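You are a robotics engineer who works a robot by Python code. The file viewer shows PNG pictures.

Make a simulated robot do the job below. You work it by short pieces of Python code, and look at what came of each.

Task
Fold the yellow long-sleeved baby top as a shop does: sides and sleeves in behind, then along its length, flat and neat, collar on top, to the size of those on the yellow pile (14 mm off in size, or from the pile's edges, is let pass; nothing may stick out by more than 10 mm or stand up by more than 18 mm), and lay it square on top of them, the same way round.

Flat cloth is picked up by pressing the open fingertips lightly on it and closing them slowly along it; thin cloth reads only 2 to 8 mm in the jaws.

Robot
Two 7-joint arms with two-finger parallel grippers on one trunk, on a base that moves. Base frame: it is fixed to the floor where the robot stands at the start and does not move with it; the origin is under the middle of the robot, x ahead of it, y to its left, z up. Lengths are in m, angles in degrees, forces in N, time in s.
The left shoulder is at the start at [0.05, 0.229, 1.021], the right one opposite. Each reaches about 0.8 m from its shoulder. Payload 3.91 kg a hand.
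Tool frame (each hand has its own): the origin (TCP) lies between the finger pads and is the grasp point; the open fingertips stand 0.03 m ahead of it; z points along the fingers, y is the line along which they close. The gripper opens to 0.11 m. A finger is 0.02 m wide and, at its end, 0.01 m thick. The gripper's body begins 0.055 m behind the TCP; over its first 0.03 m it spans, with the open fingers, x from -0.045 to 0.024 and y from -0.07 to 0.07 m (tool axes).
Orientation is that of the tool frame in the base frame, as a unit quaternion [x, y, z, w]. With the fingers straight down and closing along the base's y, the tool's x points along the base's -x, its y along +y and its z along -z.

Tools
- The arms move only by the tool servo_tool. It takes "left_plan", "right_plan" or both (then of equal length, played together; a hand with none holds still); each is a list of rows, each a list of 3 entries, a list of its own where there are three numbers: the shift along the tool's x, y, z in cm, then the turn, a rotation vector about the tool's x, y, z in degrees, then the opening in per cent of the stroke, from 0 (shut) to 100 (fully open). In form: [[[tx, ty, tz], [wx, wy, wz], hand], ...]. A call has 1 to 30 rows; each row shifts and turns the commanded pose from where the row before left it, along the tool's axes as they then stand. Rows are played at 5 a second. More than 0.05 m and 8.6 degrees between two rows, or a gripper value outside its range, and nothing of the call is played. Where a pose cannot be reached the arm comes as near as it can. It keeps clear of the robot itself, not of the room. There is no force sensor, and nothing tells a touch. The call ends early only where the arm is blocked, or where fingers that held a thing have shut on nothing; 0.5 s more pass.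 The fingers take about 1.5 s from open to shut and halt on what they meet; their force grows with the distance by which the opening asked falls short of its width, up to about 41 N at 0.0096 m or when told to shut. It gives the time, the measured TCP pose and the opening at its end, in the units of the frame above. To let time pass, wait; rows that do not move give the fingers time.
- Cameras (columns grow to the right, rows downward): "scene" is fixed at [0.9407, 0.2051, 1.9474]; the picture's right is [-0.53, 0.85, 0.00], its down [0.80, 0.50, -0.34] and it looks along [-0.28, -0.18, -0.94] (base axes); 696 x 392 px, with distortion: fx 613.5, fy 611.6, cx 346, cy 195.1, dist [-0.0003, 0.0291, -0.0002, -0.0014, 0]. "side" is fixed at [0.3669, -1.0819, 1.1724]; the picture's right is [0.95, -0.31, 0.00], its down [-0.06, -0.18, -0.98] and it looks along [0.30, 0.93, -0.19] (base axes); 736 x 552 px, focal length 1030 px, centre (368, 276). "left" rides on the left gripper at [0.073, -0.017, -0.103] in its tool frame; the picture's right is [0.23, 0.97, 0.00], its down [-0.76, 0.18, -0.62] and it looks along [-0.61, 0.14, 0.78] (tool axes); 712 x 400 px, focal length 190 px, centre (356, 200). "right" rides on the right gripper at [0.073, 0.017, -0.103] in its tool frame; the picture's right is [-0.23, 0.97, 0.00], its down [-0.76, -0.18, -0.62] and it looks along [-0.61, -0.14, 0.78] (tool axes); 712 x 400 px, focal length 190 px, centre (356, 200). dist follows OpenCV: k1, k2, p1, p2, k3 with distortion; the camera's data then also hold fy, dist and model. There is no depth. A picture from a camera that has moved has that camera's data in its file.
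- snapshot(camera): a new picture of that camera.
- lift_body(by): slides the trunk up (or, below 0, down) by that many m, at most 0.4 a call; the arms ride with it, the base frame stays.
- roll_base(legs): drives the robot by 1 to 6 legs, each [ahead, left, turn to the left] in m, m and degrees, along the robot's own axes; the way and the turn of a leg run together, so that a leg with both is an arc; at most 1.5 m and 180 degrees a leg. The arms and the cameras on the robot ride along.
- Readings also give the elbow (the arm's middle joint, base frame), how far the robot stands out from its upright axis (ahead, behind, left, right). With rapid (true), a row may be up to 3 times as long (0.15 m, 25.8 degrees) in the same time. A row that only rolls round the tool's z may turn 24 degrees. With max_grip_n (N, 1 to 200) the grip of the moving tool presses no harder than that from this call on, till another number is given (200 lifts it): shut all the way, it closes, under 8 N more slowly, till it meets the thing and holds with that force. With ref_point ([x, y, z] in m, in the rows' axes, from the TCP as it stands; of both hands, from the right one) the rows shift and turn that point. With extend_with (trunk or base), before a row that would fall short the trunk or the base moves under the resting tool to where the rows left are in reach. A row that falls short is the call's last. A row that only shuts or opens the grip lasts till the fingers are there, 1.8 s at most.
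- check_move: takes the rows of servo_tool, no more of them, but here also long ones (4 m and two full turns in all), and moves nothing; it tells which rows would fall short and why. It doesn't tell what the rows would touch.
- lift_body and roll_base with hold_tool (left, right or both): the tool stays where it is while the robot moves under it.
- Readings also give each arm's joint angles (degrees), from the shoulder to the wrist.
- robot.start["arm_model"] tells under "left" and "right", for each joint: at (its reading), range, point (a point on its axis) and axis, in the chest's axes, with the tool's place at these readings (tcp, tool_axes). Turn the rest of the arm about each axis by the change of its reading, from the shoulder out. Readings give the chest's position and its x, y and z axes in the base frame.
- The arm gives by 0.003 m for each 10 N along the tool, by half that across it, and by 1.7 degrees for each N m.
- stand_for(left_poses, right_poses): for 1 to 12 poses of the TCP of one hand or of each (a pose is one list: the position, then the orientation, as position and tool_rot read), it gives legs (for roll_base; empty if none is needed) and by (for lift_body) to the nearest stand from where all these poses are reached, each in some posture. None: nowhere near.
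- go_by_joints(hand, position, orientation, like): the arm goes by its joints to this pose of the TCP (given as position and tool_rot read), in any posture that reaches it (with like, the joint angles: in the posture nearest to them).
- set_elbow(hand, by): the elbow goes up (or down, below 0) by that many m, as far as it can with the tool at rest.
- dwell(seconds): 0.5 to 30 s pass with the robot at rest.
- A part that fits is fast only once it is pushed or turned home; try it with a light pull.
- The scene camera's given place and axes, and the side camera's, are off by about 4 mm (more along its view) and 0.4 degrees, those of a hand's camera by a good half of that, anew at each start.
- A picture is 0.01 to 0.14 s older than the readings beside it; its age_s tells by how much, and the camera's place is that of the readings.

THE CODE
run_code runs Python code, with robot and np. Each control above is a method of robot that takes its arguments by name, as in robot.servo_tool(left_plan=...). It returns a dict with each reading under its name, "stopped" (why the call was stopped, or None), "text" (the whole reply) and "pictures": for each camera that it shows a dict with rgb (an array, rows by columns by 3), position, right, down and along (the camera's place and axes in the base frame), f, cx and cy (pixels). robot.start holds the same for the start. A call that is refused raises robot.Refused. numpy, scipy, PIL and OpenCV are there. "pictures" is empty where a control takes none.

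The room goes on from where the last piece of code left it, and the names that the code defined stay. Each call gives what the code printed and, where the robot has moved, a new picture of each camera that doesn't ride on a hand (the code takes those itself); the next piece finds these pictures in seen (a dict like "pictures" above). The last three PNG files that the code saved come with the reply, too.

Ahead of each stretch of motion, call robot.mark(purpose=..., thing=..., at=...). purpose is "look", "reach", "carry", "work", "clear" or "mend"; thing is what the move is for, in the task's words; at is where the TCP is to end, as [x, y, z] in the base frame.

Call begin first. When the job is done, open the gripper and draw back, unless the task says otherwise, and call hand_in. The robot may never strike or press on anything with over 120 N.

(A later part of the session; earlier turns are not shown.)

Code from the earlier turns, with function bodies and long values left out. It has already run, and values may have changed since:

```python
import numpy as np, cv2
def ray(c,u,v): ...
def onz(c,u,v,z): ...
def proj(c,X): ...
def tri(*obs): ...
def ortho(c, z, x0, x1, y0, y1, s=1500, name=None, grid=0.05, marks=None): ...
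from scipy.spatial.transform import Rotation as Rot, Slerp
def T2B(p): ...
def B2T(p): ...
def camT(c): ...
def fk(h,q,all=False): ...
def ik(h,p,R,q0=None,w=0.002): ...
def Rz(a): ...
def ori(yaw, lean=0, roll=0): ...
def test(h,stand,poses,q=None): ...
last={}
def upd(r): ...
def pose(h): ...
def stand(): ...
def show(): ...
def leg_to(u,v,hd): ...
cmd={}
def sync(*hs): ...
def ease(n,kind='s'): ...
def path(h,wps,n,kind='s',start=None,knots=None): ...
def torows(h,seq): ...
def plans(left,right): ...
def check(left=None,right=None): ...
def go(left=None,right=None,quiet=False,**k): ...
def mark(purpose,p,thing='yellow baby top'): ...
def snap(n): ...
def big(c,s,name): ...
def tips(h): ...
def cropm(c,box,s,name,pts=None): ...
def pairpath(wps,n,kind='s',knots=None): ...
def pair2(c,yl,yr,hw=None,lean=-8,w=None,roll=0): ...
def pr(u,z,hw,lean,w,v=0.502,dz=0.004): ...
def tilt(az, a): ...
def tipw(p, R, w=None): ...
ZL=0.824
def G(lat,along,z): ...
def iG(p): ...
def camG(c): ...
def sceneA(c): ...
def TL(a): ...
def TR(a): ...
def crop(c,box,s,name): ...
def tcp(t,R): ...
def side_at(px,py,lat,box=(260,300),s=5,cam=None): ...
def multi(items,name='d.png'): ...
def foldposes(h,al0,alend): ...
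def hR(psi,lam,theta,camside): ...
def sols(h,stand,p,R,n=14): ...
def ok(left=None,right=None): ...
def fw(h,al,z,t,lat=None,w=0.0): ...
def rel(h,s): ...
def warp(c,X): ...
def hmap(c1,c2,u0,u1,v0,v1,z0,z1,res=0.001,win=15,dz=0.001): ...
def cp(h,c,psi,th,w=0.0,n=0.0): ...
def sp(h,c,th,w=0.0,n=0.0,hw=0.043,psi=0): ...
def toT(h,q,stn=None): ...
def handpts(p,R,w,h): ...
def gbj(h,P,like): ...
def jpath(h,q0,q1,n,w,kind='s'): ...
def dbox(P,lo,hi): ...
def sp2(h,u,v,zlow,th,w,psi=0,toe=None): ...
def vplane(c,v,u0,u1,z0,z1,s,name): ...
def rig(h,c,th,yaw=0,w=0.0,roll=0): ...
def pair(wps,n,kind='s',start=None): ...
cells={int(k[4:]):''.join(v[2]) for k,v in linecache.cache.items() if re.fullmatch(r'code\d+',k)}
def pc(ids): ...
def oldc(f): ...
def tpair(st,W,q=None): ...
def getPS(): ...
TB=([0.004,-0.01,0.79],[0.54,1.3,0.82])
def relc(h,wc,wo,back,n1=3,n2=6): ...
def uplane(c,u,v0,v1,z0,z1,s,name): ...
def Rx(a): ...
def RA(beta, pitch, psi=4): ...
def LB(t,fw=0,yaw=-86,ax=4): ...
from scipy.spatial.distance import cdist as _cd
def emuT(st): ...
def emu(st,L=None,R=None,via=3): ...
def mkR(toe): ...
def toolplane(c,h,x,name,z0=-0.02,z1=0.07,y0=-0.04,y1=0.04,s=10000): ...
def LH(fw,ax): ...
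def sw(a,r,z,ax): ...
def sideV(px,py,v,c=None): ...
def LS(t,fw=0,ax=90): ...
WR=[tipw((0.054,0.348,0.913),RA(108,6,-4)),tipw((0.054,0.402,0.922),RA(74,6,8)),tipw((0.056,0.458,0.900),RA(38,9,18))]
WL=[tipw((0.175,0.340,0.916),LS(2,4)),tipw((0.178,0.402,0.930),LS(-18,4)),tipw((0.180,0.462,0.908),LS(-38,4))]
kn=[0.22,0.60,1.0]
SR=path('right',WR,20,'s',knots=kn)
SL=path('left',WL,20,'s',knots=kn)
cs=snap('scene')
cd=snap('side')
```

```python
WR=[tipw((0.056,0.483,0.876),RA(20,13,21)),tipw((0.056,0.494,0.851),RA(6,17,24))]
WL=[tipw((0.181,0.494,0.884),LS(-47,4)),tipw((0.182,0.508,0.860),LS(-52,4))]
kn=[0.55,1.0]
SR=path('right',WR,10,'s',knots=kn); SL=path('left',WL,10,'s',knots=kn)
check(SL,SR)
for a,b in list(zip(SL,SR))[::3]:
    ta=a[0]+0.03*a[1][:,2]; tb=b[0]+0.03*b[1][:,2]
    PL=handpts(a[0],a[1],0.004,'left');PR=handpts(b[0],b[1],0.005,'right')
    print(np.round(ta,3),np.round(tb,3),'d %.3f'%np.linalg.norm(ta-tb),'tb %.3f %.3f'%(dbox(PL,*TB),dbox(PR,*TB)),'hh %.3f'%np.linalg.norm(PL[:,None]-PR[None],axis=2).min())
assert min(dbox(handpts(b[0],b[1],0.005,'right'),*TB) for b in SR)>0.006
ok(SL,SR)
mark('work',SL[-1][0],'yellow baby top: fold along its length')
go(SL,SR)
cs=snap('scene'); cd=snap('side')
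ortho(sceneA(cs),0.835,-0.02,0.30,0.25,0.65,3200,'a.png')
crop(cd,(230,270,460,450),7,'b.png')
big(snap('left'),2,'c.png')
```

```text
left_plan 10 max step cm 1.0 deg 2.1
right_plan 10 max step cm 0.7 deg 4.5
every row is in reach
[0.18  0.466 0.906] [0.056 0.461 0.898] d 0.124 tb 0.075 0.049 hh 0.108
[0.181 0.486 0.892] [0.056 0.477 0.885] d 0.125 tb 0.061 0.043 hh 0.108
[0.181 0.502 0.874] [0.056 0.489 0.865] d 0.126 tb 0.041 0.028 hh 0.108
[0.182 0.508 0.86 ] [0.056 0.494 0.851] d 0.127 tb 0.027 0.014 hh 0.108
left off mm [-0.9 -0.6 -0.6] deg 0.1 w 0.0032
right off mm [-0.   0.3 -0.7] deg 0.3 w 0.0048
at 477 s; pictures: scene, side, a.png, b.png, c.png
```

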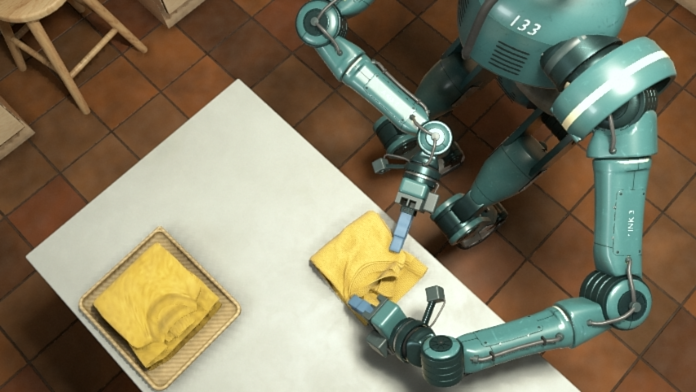

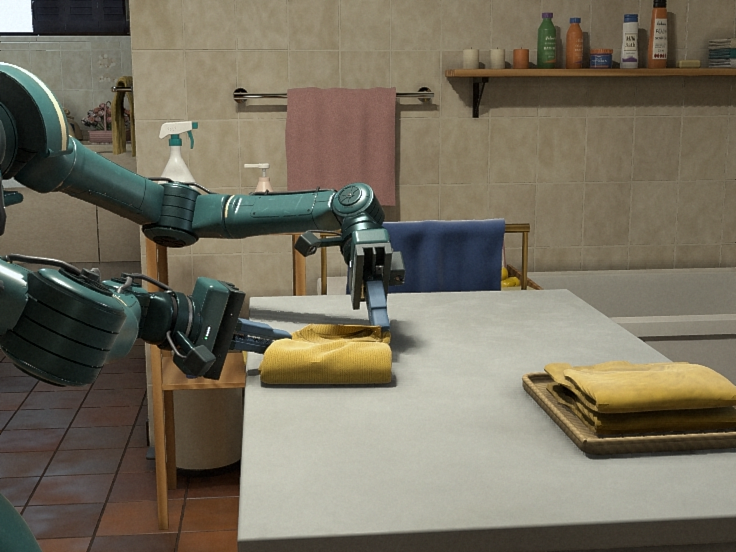

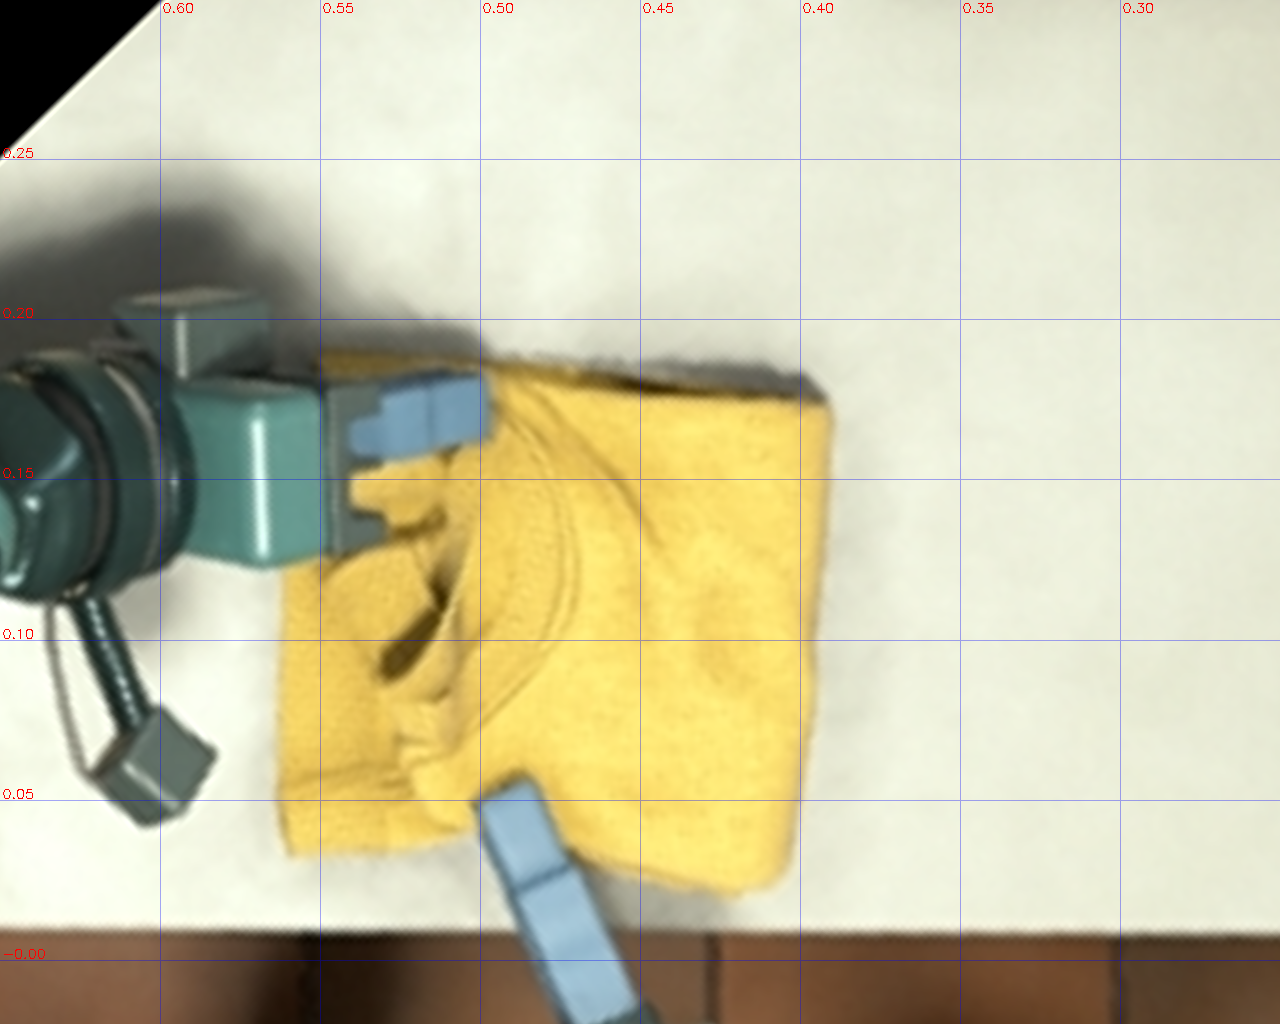

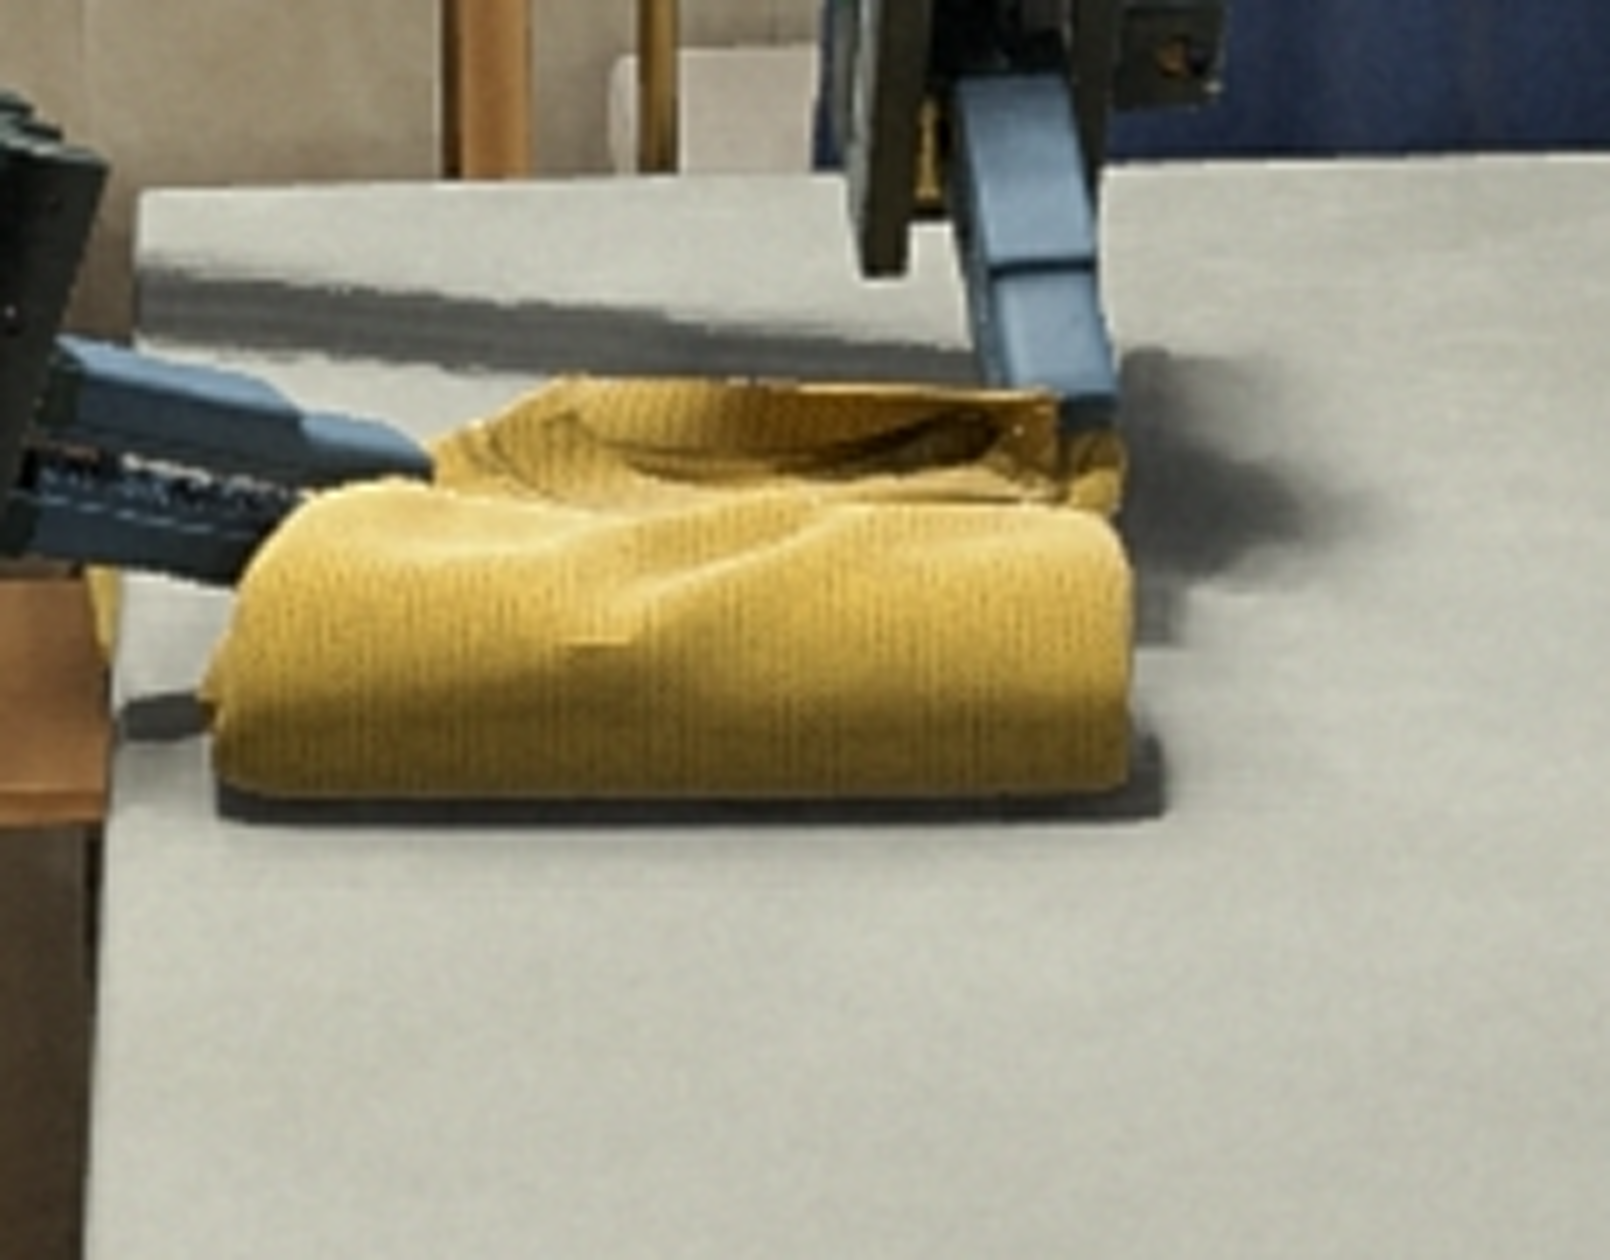

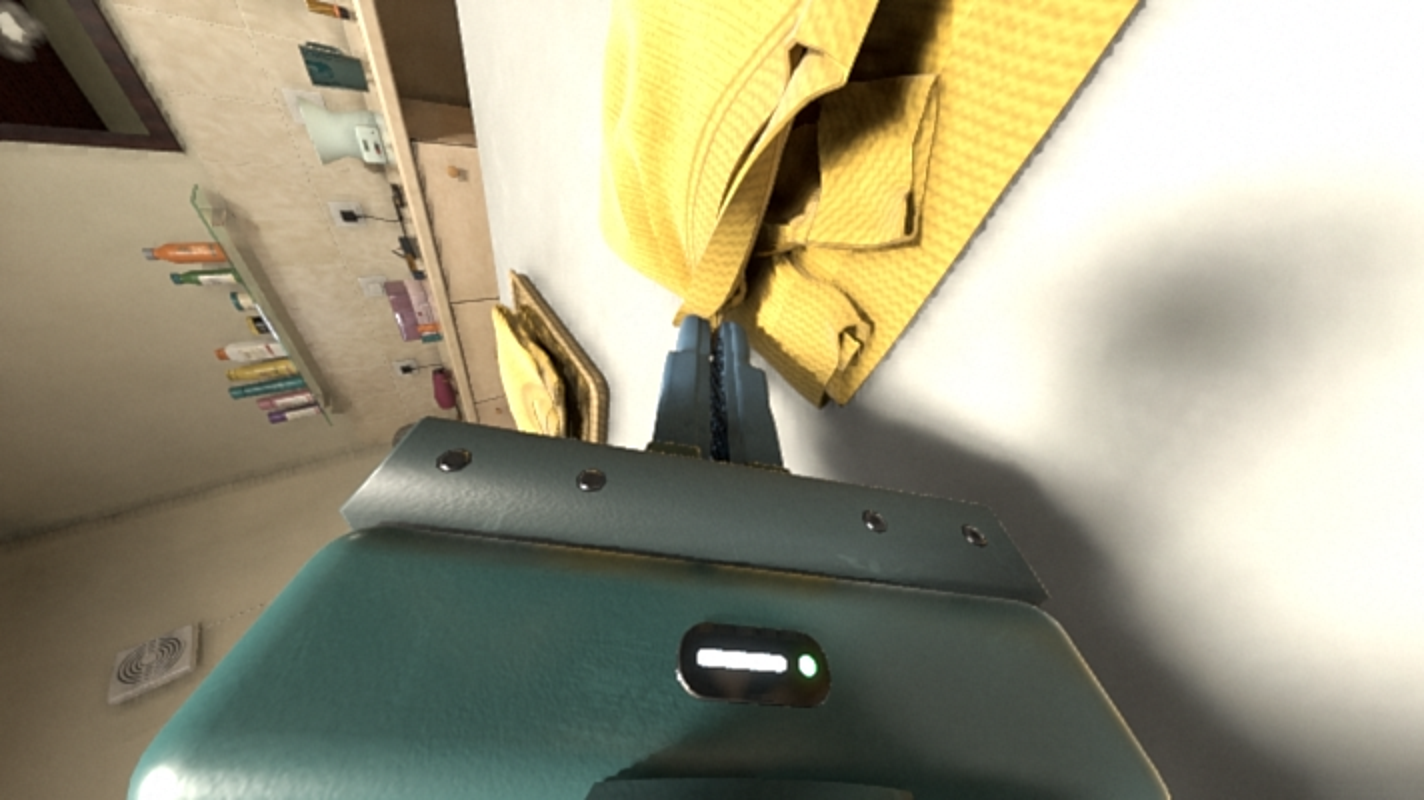

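```python
WR=[tipw((0.055,0.509,0.850),RA(4,17,24))]
WL=[tipw((0.183,0.525,0.856),LS(-52,4))]
SR=path('right',WR,5,'s'); SL=path('left',WL,5,'s')
assert min(dbox(handpts(b[0],b[1],0.005,'right'),*TB) for b in SR)>0.006
ok(SL,SR)
mark('work',SL[-1][0],'yellow baby top: fold along its length')
go(SL,SR)
cs=snap('scene'); cd=snap('side')
ortho(sceneA(cs),0.835,-0.02,0.30,0.25,0.65,3200,'a.png')
crop(cd,(230,270,460,450),7,'b.png')
big(snap('right'),2,'c.png')
```

```text
left off mm [-0.9 -1.  -0.5] deg 0.1 w 0.0032
right off mm [-0.1  0.2 -1.2] deg 0.3 w 0.0048
at 486 s; pictures: scene, side, a.png, b.png, c.png
```

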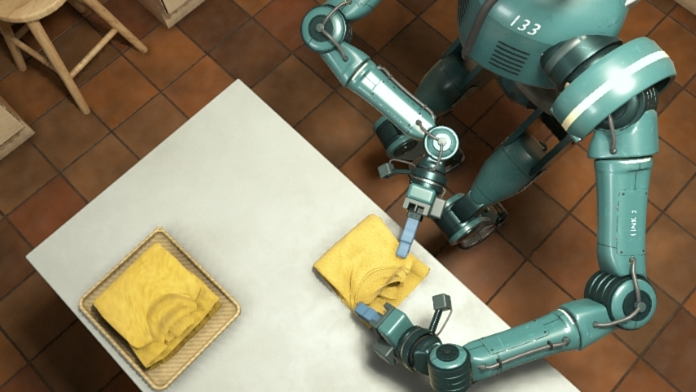

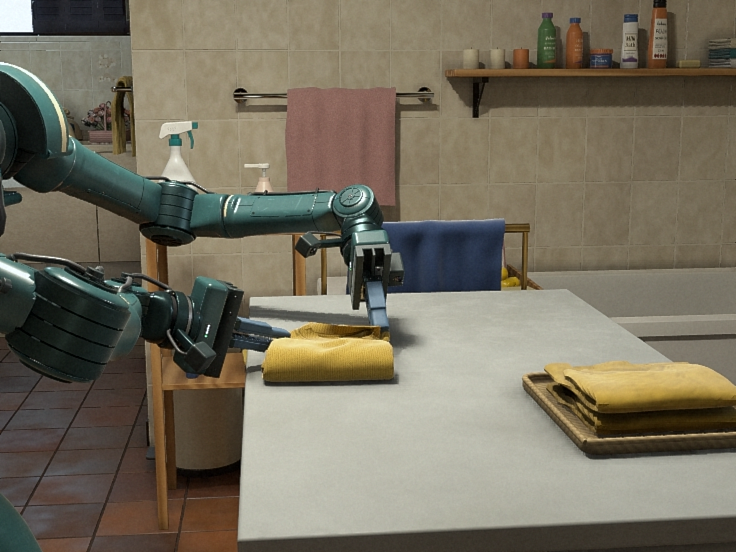

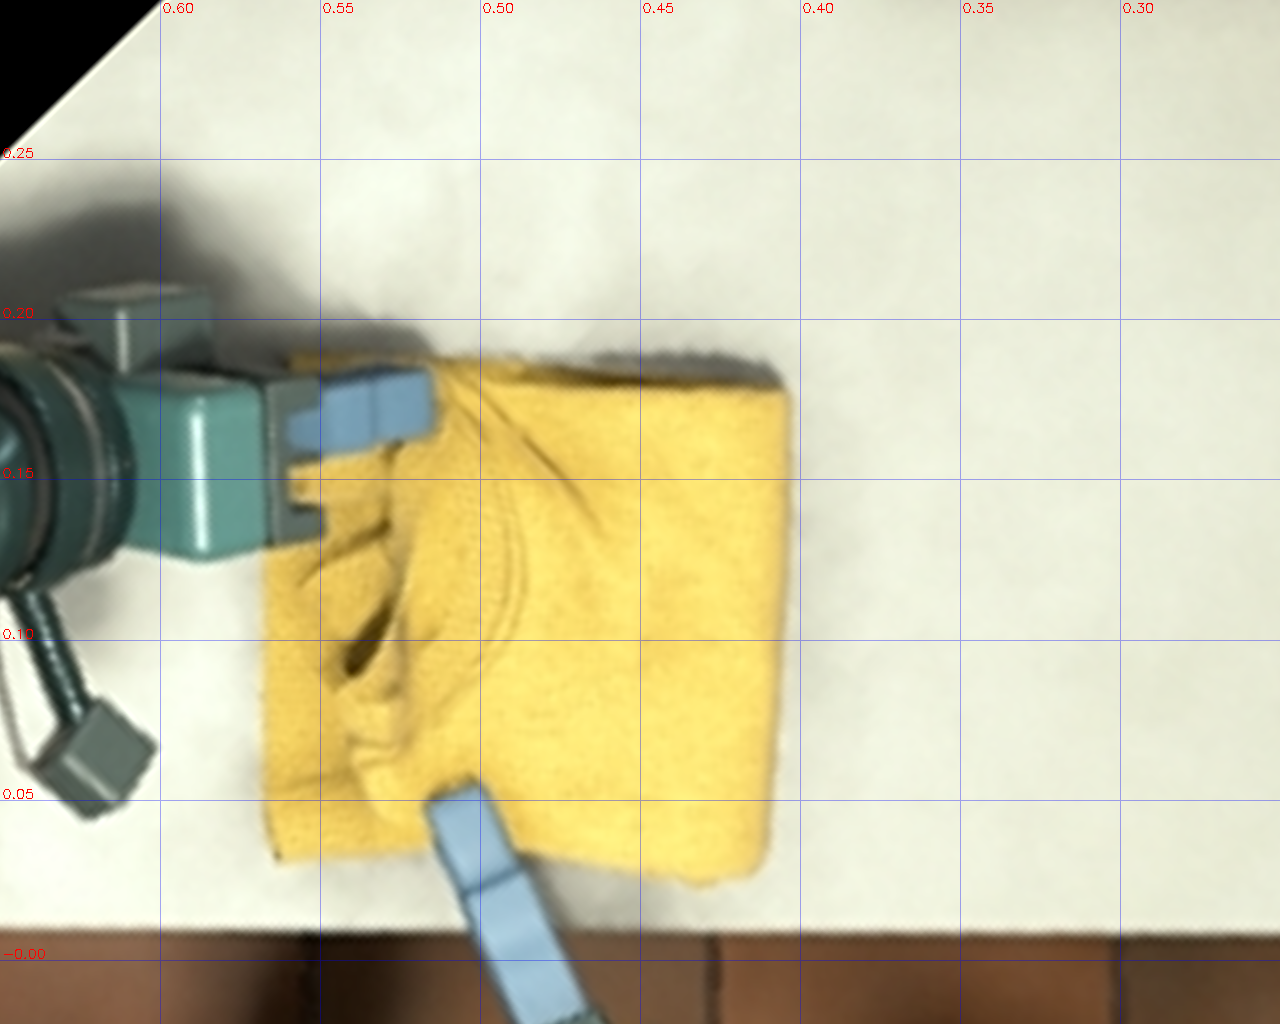

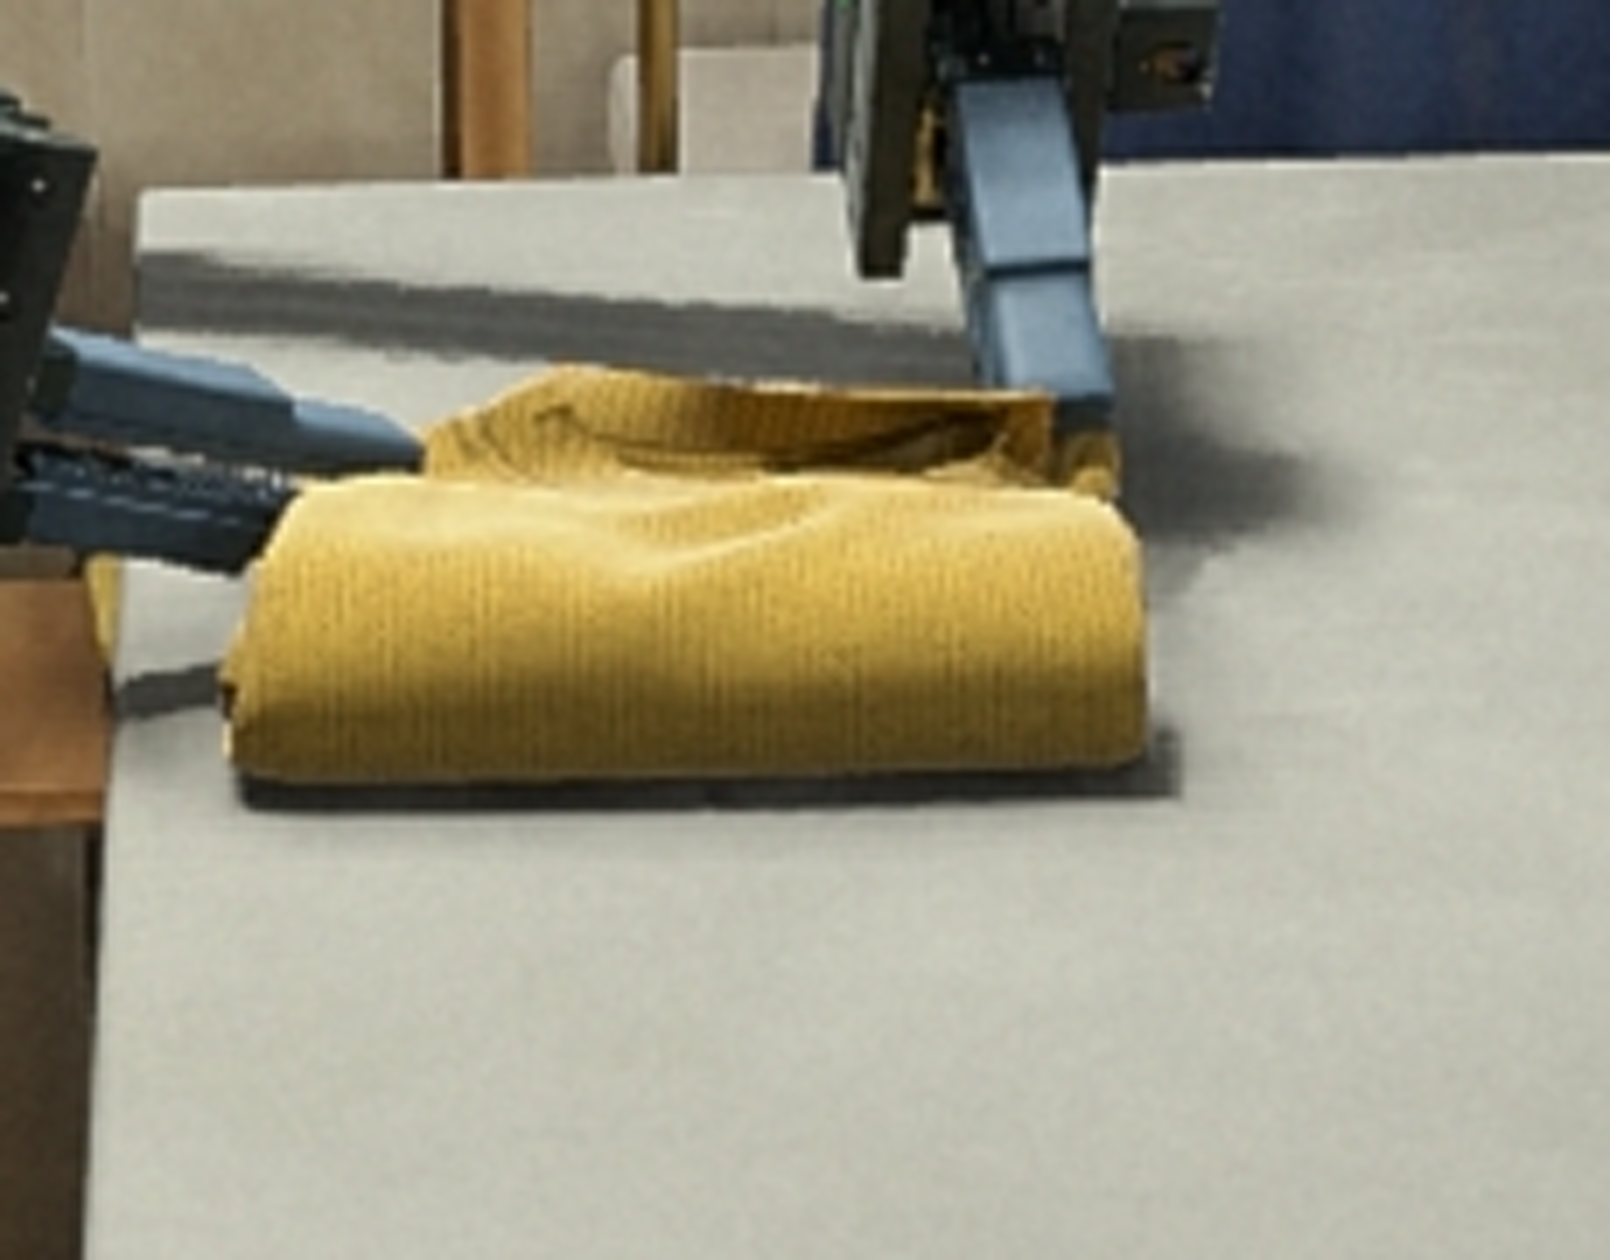

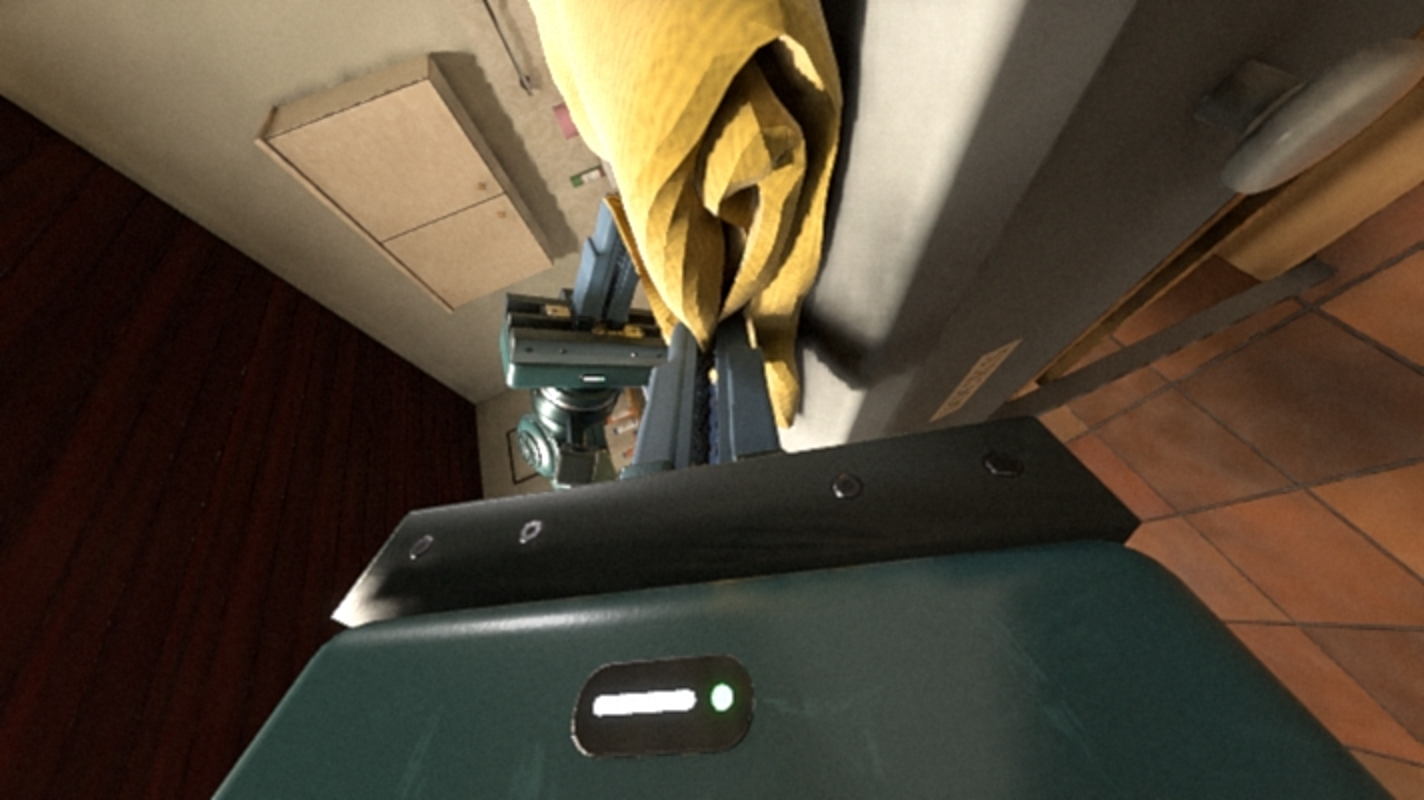

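```python
print(type(cells),len(cells), list(cells)[-3:] if isinstance(cells,dict) else '')
ids=[i for i in (cells if isinstance(cells,dict) else range(len(cells))) if ('0.0175' in cells[i] or '0.0115' in cells[i])]
print(ids); pc(ids)
```

```text
<class 'dict'> 131 [128, 129, 130]
[96, 102]
#--- 96
s0=path('left',[fw('left',0.27,0.085,38,0.052,0.006),fw('left',0.190,0.066,32,0.050),fw('left',0.178,0.040,31,0.050),fw('left',0.178,0.019,31,0.050)],15,'s')
s1=path('right',[fw('right',0.27,0.085,38,-0.060,0.006),fw('right',0.192,0.066,33,-0.060),fw('right',0.181,0.040,32,-0.060),fw('right',0.181,0.019,32,-0.060)],15,'s')
s0+=path('left',[fw('left',0.178,0.0175,31,0.050)],2,'l',start=s0[-1]); s1+=path('right',[fw('right',0.181,0.0175,32,-0.060)],2,'l',start=s1[-1])
ok(s0,s1); mark('work',s1[-1][0],'fold of the yellow baby top'); r=go(s0,s1); show()
s0=path('left',[fw('left',0.184,0.062,31,0.050)],5,'s'); s1=path('right',[fw('right',0.187,0.062,32,-0.060)],5,'s')
r=go(s0,s1)

#--- 102
zp=ZL+0.0115
s0=path('left',[tipw(G(0.012,0.207,zp),L0)],1,'l')
s0+=path('left',[tipw((0.145,0.455,zp),ori(58)),tipw((0.118,0.375,zp),ori(18)),tipw((0.085,0.33,zp),ori(2.5)),tipw((0.062,0.322,zp),ori(1.5))],22,'s',knots=[0.33,0.69,0.9,1],start=s0[-1])
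ok(s0); mark('carry',s0[-1][0],'folded yellow baby top'); r=go(s0); show()
at 486 s; pictures: none, as the robot has not moved
```

```python
pc([97,98,99,100,101,103,104,105,106,107,108,109,110])
```

```text
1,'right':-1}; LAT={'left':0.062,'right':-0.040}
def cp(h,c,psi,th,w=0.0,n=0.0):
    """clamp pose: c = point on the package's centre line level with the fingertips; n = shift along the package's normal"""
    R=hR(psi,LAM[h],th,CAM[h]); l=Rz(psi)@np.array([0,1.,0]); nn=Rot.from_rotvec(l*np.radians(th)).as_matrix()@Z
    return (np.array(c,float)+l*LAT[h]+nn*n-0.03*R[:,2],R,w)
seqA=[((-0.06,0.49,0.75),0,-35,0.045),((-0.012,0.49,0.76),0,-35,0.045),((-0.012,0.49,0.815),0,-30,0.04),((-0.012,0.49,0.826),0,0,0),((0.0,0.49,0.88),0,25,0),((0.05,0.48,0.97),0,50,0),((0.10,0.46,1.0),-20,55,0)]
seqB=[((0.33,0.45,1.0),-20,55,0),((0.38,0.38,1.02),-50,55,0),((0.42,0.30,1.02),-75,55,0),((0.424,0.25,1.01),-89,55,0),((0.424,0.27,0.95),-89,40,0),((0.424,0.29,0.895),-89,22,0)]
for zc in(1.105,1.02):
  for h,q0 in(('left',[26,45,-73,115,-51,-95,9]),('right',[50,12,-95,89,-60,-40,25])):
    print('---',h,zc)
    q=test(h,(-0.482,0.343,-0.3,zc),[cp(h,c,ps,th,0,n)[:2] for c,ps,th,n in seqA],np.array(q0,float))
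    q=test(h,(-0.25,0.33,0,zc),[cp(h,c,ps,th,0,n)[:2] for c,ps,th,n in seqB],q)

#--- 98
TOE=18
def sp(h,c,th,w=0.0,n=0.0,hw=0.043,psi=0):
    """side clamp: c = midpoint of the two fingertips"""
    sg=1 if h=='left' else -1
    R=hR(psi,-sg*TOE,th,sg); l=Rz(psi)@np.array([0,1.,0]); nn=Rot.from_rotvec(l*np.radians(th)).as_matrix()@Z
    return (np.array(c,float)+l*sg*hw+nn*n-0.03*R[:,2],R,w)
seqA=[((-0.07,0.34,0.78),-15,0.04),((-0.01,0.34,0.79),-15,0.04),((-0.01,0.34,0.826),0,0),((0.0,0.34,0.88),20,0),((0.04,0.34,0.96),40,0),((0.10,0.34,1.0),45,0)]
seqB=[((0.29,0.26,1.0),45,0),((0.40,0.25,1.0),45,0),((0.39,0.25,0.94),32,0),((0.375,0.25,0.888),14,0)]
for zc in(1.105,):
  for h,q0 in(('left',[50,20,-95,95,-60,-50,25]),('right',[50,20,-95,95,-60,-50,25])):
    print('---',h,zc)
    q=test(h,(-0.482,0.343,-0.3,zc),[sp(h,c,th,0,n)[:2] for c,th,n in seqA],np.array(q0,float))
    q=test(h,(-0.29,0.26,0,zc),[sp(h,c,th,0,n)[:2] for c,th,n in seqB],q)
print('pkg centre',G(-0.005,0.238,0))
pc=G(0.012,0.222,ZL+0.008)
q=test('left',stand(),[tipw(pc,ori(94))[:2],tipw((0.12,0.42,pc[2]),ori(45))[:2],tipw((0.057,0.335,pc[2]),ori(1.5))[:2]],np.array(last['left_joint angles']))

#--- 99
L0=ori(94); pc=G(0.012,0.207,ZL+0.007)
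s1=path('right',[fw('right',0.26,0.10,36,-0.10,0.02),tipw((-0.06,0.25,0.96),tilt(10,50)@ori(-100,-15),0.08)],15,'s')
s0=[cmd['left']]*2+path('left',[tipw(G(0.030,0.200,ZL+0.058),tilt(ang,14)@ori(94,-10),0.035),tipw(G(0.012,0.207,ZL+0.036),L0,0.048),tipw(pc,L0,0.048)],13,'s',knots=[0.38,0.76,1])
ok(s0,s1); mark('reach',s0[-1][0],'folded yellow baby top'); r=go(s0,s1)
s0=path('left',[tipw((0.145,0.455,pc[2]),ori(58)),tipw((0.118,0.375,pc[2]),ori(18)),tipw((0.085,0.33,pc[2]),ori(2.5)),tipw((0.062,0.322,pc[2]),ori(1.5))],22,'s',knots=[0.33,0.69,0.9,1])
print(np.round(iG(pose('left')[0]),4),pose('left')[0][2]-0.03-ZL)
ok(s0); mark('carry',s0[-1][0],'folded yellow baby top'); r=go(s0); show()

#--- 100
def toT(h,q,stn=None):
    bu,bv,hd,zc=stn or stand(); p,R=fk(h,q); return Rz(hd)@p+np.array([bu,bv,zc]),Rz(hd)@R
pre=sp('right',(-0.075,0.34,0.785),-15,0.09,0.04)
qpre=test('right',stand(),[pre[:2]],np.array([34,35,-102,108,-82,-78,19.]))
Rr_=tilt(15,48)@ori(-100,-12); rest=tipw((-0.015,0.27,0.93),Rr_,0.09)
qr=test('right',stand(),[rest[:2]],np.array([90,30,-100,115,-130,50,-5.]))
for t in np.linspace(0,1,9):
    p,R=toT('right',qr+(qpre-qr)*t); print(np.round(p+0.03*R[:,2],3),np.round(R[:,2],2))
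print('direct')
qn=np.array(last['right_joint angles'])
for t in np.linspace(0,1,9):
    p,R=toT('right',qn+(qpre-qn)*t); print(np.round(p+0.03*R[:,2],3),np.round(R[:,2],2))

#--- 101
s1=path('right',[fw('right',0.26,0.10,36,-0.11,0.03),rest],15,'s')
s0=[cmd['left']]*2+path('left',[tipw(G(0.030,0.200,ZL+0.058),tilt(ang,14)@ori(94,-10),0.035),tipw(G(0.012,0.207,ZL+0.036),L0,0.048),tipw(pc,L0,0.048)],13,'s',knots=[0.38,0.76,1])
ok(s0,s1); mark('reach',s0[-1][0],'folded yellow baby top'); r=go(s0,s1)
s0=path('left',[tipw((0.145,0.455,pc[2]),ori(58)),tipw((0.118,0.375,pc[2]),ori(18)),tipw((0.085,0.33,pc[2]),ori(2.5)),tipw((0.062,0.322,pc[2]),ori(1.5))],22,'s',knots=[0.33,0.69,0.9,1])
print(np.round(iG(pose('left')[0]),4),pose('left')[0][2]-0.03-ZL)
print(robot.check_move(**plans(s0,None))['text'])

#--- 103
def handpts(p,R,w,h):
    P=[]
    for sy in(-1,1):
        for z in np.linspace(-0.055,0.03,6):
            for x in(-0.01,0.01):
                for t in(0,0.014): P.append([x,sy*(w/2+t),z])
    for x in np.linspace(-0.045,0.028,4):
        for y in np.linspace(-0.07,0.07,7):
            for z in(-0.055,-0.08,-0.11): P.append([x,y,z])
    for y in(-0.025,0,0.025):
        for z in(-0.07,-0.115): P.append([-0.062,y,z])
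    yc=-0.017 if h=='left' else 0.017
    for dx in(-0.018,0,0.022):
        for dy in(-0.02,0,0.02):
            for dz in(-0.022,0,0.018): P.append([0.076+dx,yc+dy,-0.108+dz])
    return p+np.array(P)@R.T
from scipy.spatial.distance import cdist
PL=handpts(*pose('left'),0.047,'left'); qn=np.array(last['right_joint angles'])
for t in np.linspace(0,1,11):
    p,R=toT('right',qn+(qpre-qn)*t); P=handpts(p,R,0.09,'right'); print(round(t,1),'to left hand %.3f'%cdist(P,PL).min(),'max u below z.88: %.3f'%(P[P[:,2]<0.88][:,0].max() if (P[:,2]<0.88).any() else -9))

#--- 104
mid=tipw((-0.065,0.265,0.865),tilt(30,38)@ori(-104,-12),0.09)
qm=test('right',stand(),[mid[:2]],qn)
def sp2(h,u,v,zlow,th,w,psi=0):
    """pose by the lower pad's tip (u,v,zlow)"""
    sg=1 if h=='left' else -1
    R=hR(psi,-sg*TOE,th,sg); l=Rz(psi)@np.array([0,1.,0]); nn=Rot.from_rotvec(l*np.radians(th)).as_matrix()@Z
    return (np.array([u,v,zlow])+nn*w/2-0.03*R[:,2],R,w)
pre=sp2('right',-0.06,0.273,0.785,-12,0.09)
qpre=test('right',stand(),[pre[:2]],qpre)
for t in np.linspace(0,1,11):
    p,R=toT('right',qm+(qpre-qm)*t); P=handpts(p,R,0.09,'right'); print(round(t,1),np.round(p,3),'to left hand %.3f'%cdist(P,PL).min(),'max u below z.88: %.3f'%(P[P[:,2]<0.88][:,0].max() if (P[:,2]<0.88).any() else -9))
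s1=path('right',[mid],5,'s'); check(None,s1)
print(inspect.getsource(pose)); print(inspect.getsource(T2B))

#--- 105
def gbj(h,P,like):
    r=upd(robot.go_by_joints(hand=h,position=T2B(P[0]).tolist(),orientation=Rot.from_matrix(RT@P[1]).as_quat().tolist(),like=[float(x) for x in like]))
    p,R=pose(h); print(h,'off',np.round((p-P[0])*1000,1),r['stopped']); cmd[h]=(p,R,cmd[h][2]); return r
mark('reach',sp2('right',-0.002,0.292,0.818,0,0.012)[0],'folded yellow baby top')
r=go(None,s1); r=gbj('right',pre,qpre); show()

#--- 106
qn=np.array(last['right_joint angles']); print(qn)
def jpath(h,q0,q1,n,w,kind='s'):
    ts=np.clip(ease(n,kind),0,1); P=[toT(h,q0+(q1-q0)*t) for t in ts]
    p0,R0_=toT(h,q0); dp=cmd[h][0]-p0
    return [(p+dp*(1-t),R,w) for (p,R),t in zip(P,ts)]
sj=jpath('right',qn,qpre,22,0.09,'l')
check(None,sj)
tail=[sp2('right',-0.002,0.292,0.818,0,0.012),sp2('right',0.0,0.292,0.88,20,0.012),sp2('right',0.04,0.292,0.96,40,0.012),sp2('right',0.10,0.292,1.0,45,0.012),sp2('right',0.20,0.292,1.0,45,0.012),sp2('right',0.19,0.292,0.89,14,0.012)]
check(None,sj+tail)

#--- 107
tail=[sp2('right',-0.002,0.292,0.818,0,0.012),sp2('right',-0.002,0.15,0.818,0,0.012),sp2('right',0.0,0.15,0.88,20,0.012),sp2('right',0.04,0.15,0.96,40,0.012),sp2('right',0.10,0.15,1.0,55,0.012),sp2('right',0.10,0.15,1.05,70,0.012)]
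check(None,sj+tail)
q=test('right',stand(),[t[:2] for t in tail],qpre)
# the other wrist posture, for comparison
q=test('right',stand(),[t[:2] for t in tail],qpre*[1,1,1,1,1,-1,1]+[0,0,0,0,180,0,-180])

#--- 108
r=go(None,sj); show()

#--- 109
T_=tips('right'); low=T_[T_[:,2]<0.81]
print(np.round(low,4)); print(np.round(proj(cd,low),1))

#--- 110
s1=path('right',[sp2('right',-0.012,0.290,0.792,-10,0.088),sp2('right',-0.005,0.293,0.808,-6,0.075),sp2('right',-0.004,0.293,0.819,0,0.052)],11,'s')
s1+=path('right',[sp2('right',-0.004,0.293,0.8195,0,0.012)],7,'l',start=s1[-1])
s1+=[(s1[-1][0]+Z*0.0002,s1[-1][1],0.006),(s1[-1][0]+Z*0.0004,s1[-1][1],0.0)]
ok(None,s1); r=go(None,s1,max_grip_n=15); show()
at 486 s; pictures: none, as the robot has not moved
```

```python
qL=np.array(last['left_joint angles']); qR=np.array(last['right_joint angles']); print(qL,qR)
print([ (j['range']) for j in robot.start['arm_model']['left']['joints']] if 'joints' in robot.start['arm_model']['left'] else robot.start['arm_model']['left'].keys())
for yaw in(-92,88):
    print('yaw',yaw); test('left',stand(),[tipw((0.11,0.47,ZL+0.08),tilt(90,-20)@ori(yaw/2))[:2],tipw((0.103,0.428,ZL+0.0175),ori(yaw))[:2]],qL)
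def LE(az,pitch,roll=0): # left clamp from the open end: fingers along azimuth az, pitched down
    return Rz(az+90)@LS(-(90-pitch),0)@Rot.from_euler('z',roll,degrees=True).as_matrix()
print(np.round(LE(-75,8),2))
for st in[(-0.49,0.62,-14.5,1.105),(-0.49,0.62,-5,1.105),(-0.47,0.60,-20,1.105)]:
    print(st)
    test('right',st,[sp2('right',0.0,0.512,0.815,0,0.06,psi=0,toe=0)[:2],tipw((0.0,0.512,0.885),RA(0,8,0))[:2],tipw((0.03,0.50,1.02),RA(40,8,0))[:2]],qR)
    test('left',st,[tipw((0.05,0.48,ZL+0.0115),ori(0))[:2],tipw((0.05,0.51,0.89),LE(-75,8))[:2],tipw((0.105,0.51,0.89),LE(-75,8))[:2],tipw((0.135,0.50,1.02),LE(-75,48))[:2]],qL)
```

```text
[ 40.6  55.4 -36.7  81.6 109.1 -68.6  21.7] [  64.    -2.2 -105.2   99.7  -13.3  -67.8    6.2]
dict_keys(['at', 'range', 'point', 'axis', 'slides', 'tcp', 'tool_axes'])
yaw -92
left [0.11  0.48  0.932] [ 61.  49. -50. 102.  85. -93.  14.] err 0.0000 0.0 elb [ 0.24  0.45 -0.09]
left [0.103 0.428 0.871] [  69.   34.  -68.   95.   73. -100.  -22.] err 0.0000 0.0 elb [ 0.3   0.39 -0.09]
yaw 88
left [0.11  0.48  0.932] [ 60.  49. -48. 102.  84. -94. 104.] err 0.0000 0.0 elb [ 0.24  0.45 -0.1 ]
left [0.103 0.428 0.871] [  62.   32.  -59.   95.   67. -106.  156.] err 0.0000 0.0 elb [ 0.3   0.38 -0.12]
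[[-0.97 -0.04  0.26]
 [-0.26  0.13 -0.96]
 [ 0.   -0.99 -0.14]]
(-0.49, 0.62, -14.5, 1.105)
right [-0.03   0.512  0.845] [  61.   20. -111.  105.  -39.  -83.   19.] err 0.0000 0.0 elb [ 0.31 -0.32 -0.15]
right [-0.03   0.512  0.889] [  67.   22. -106.  115.  -23.  -83.   11.] err 0.0000 0.0 elb [ 0.32 -0.33 -0.12]
right [0.    0.5   1.024] [ 69.  24. -81. 121.  -6. -81.  28.] err 0.0000 0.0 elb [ 0.32 -0.34 -0.1 ]
left [0.05  0.48  0.865] [ 76.   2. -73.  55.  69. -95.  65.] err 0.0000 0.0 elb [ 0.35  0.22 -0.07]
left [0.042 0.539 0.894] [ 25.  27. -30.  97.  89. -38.  38.] err 0.0000 0.0 elb [ 0.19  0.36 -0.25]
left [0.097 0.539 0.894] [ 32.  22. -28.  83.  95. -43.  29.] err 0.0000 0.0 elb [ 0.22  0.34 -0.24]
left [0.13  0.519 1.042] [ 75.  18. -44.  70.  74. -81.  70.] err 0.0000 0.0 elb [ 0.34  0.31 -0.07]
(-0.49, 0.62, -5, 1.105)
right [-0.03   0.512  0.845] [  60.   29. -111.  112.  -40.  -90.   20.] err 0.0000 0.0 elb [ 0.29 -0.36 -0.15]
right [-0.03   0.512  0.889] [  66.   32. -106.  122.  -25.  -90.   12.] err 0.0000 0.0 elb [ 0.3  -0.38 -0.12]
right [0.    0.5   1.024] [ 69.  35. -81. 129.  -7. -87.  31.] err 0.0000 0.0 elb [ 0.3  -0.39 -0.09]
left [0.05  0.48  0.865] [ 80. -17. -76.  33.  70. -91.  53.] err 0.0000 0.0 elb [ 0.34  0.12 -0.05]
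left [0.042 0.539 0.894] [ 33.  17. -37.  87.  91. -41.  33.] err 0.0000 0.0 elb [ 0.23  0.31 -0.24]
left [0.097 0.539 0.894] [ 40.  11. -34.  71.  97. -46.  24.] err 0.0000 0.0 elb [ 0.26  0.28 -0.22]
left [0.13  0.519 1.042] [ 81.   4. -50.  54.  78. -77.  62.] err 0.0000 0.0 elb [ 0.36  0.24 -0.04]
(-0.47, 0.6, -20, 1.105)
right [-0.03   0.512  0.845] [  60.   12. -112.  103.  -39.  -83.   18.] err 0.0000 0.0 elb [ 0.31 -0.28 -0.16]
right [-0.03   0.512  0.889] [  66.   14. -106.  113.  -23.  -84.    9.] err 0.0000 0.0 elb [ 0.33 -0.28 -0.13]
right [0.    0.5   1.024] [ 66.  15. -80. 119.  -8. -82.  25.] err 0.0000 0.0 elb [ 0.33 -0.29 -0.12]
left [0.05  0.48  0.865] [  71.   15.  -69.   75.   68. -100.   74.] err 0.0000 0.0 elb [ 0.34  0.29 -0.09]
left [0.042 0.539 0.894] [ 63.  59. -92. 107.  55.  11. 102.] err 0.0000 0.0 elb [ 0.21  0.48 -0.08]
left [0.097 0.539 0.894] [  76.   54. -105.   95.   47.   19.  118.] err 0.0000 0.0 elb [ 0.24  0.47 -0.05]
left [0.13  0.519 1.042] [ 98.  42. -87.  86. 104. -57.  77.] err 0.0000 0.0 elb [0.29 0.42 0.03]
at 486 s; pictures: none, as the robot has not moved
```

```python
p,R,_=cmd['left']
s0=relc('left',0.003,0.018,-R[:,2]*0.012+np.array([0,0,0.006]),3,3)
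s0+=path('left',[tipw((0.165,0.525,ZL+0.078),tilt(90,-38)@ori(-24),0.04),tipw((0.118,0.462,ZL+0.085),tilt(90,-14)@ori(-72),0.075),tipw((0.104,0.432,ZL+0.056),ori(-92),0.08)],20,'s',knots=[0.28,0.74,1],start=s0[-1])
s0+=path('left',[tipw((0.104,0.431,ZL+0.0165),ori(-92),0.08)],4,'l',start=s0[-1])
check(s0,None)
PR=handpts(*cmd['right'][:2],0.005,'right')
print(min(_cd(handpts(*a,'left'),PR).min() for a in s0), min(dbox(handpts(*a,'left'),*TB) for a in s0))
ok(s0,None)
mark('clear',s0[5][0],'yellow baby top'); go(s0[:6],None,quiet=True) if False else None
```

```text
left_plan 30 max step cm 1.5 deg 7.6
every row is in reach
0.02444582547182906 0.020499999999999963
at 487 s; pictures: scene, side
```

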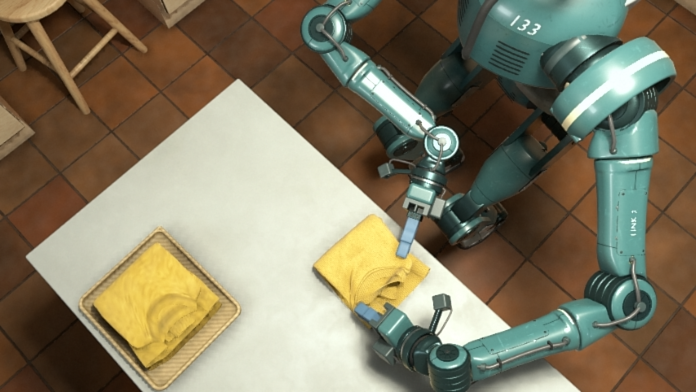

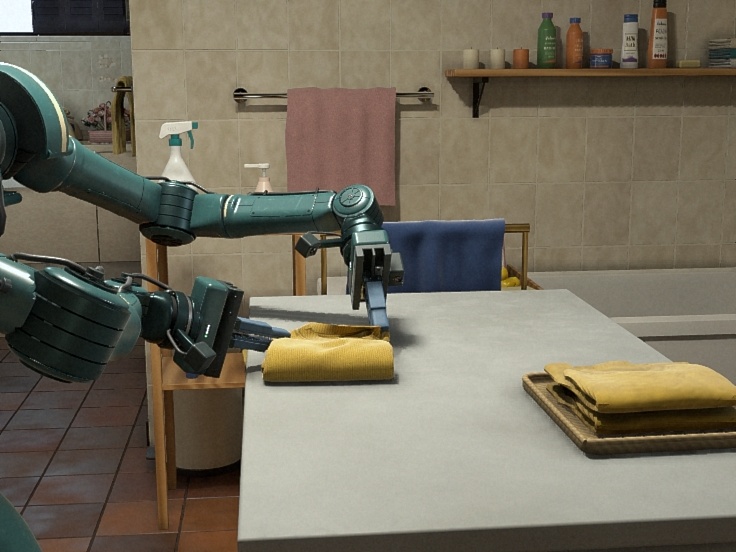

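```python
mark('reach',s0[25][0],'fold of the yellow baby top'); go(s0[:26],None)
cs=snap('scene'); cd=snap('side')
ortho(sceneA(cs),0.835,-0.02,0.30,0.25,0.65,3200,'a.png')
vplane(cd,0.425,-0.02,0.24,0.80,0.92,5000,'b.png')
big(snap('left'),2,'c.png')
```

```text
left off mm [-1.4 -1.4 -0.8] deg 0.2 w 0.0785
at 493 s; pictures: scene, side, a.png, b.png, c.png
```

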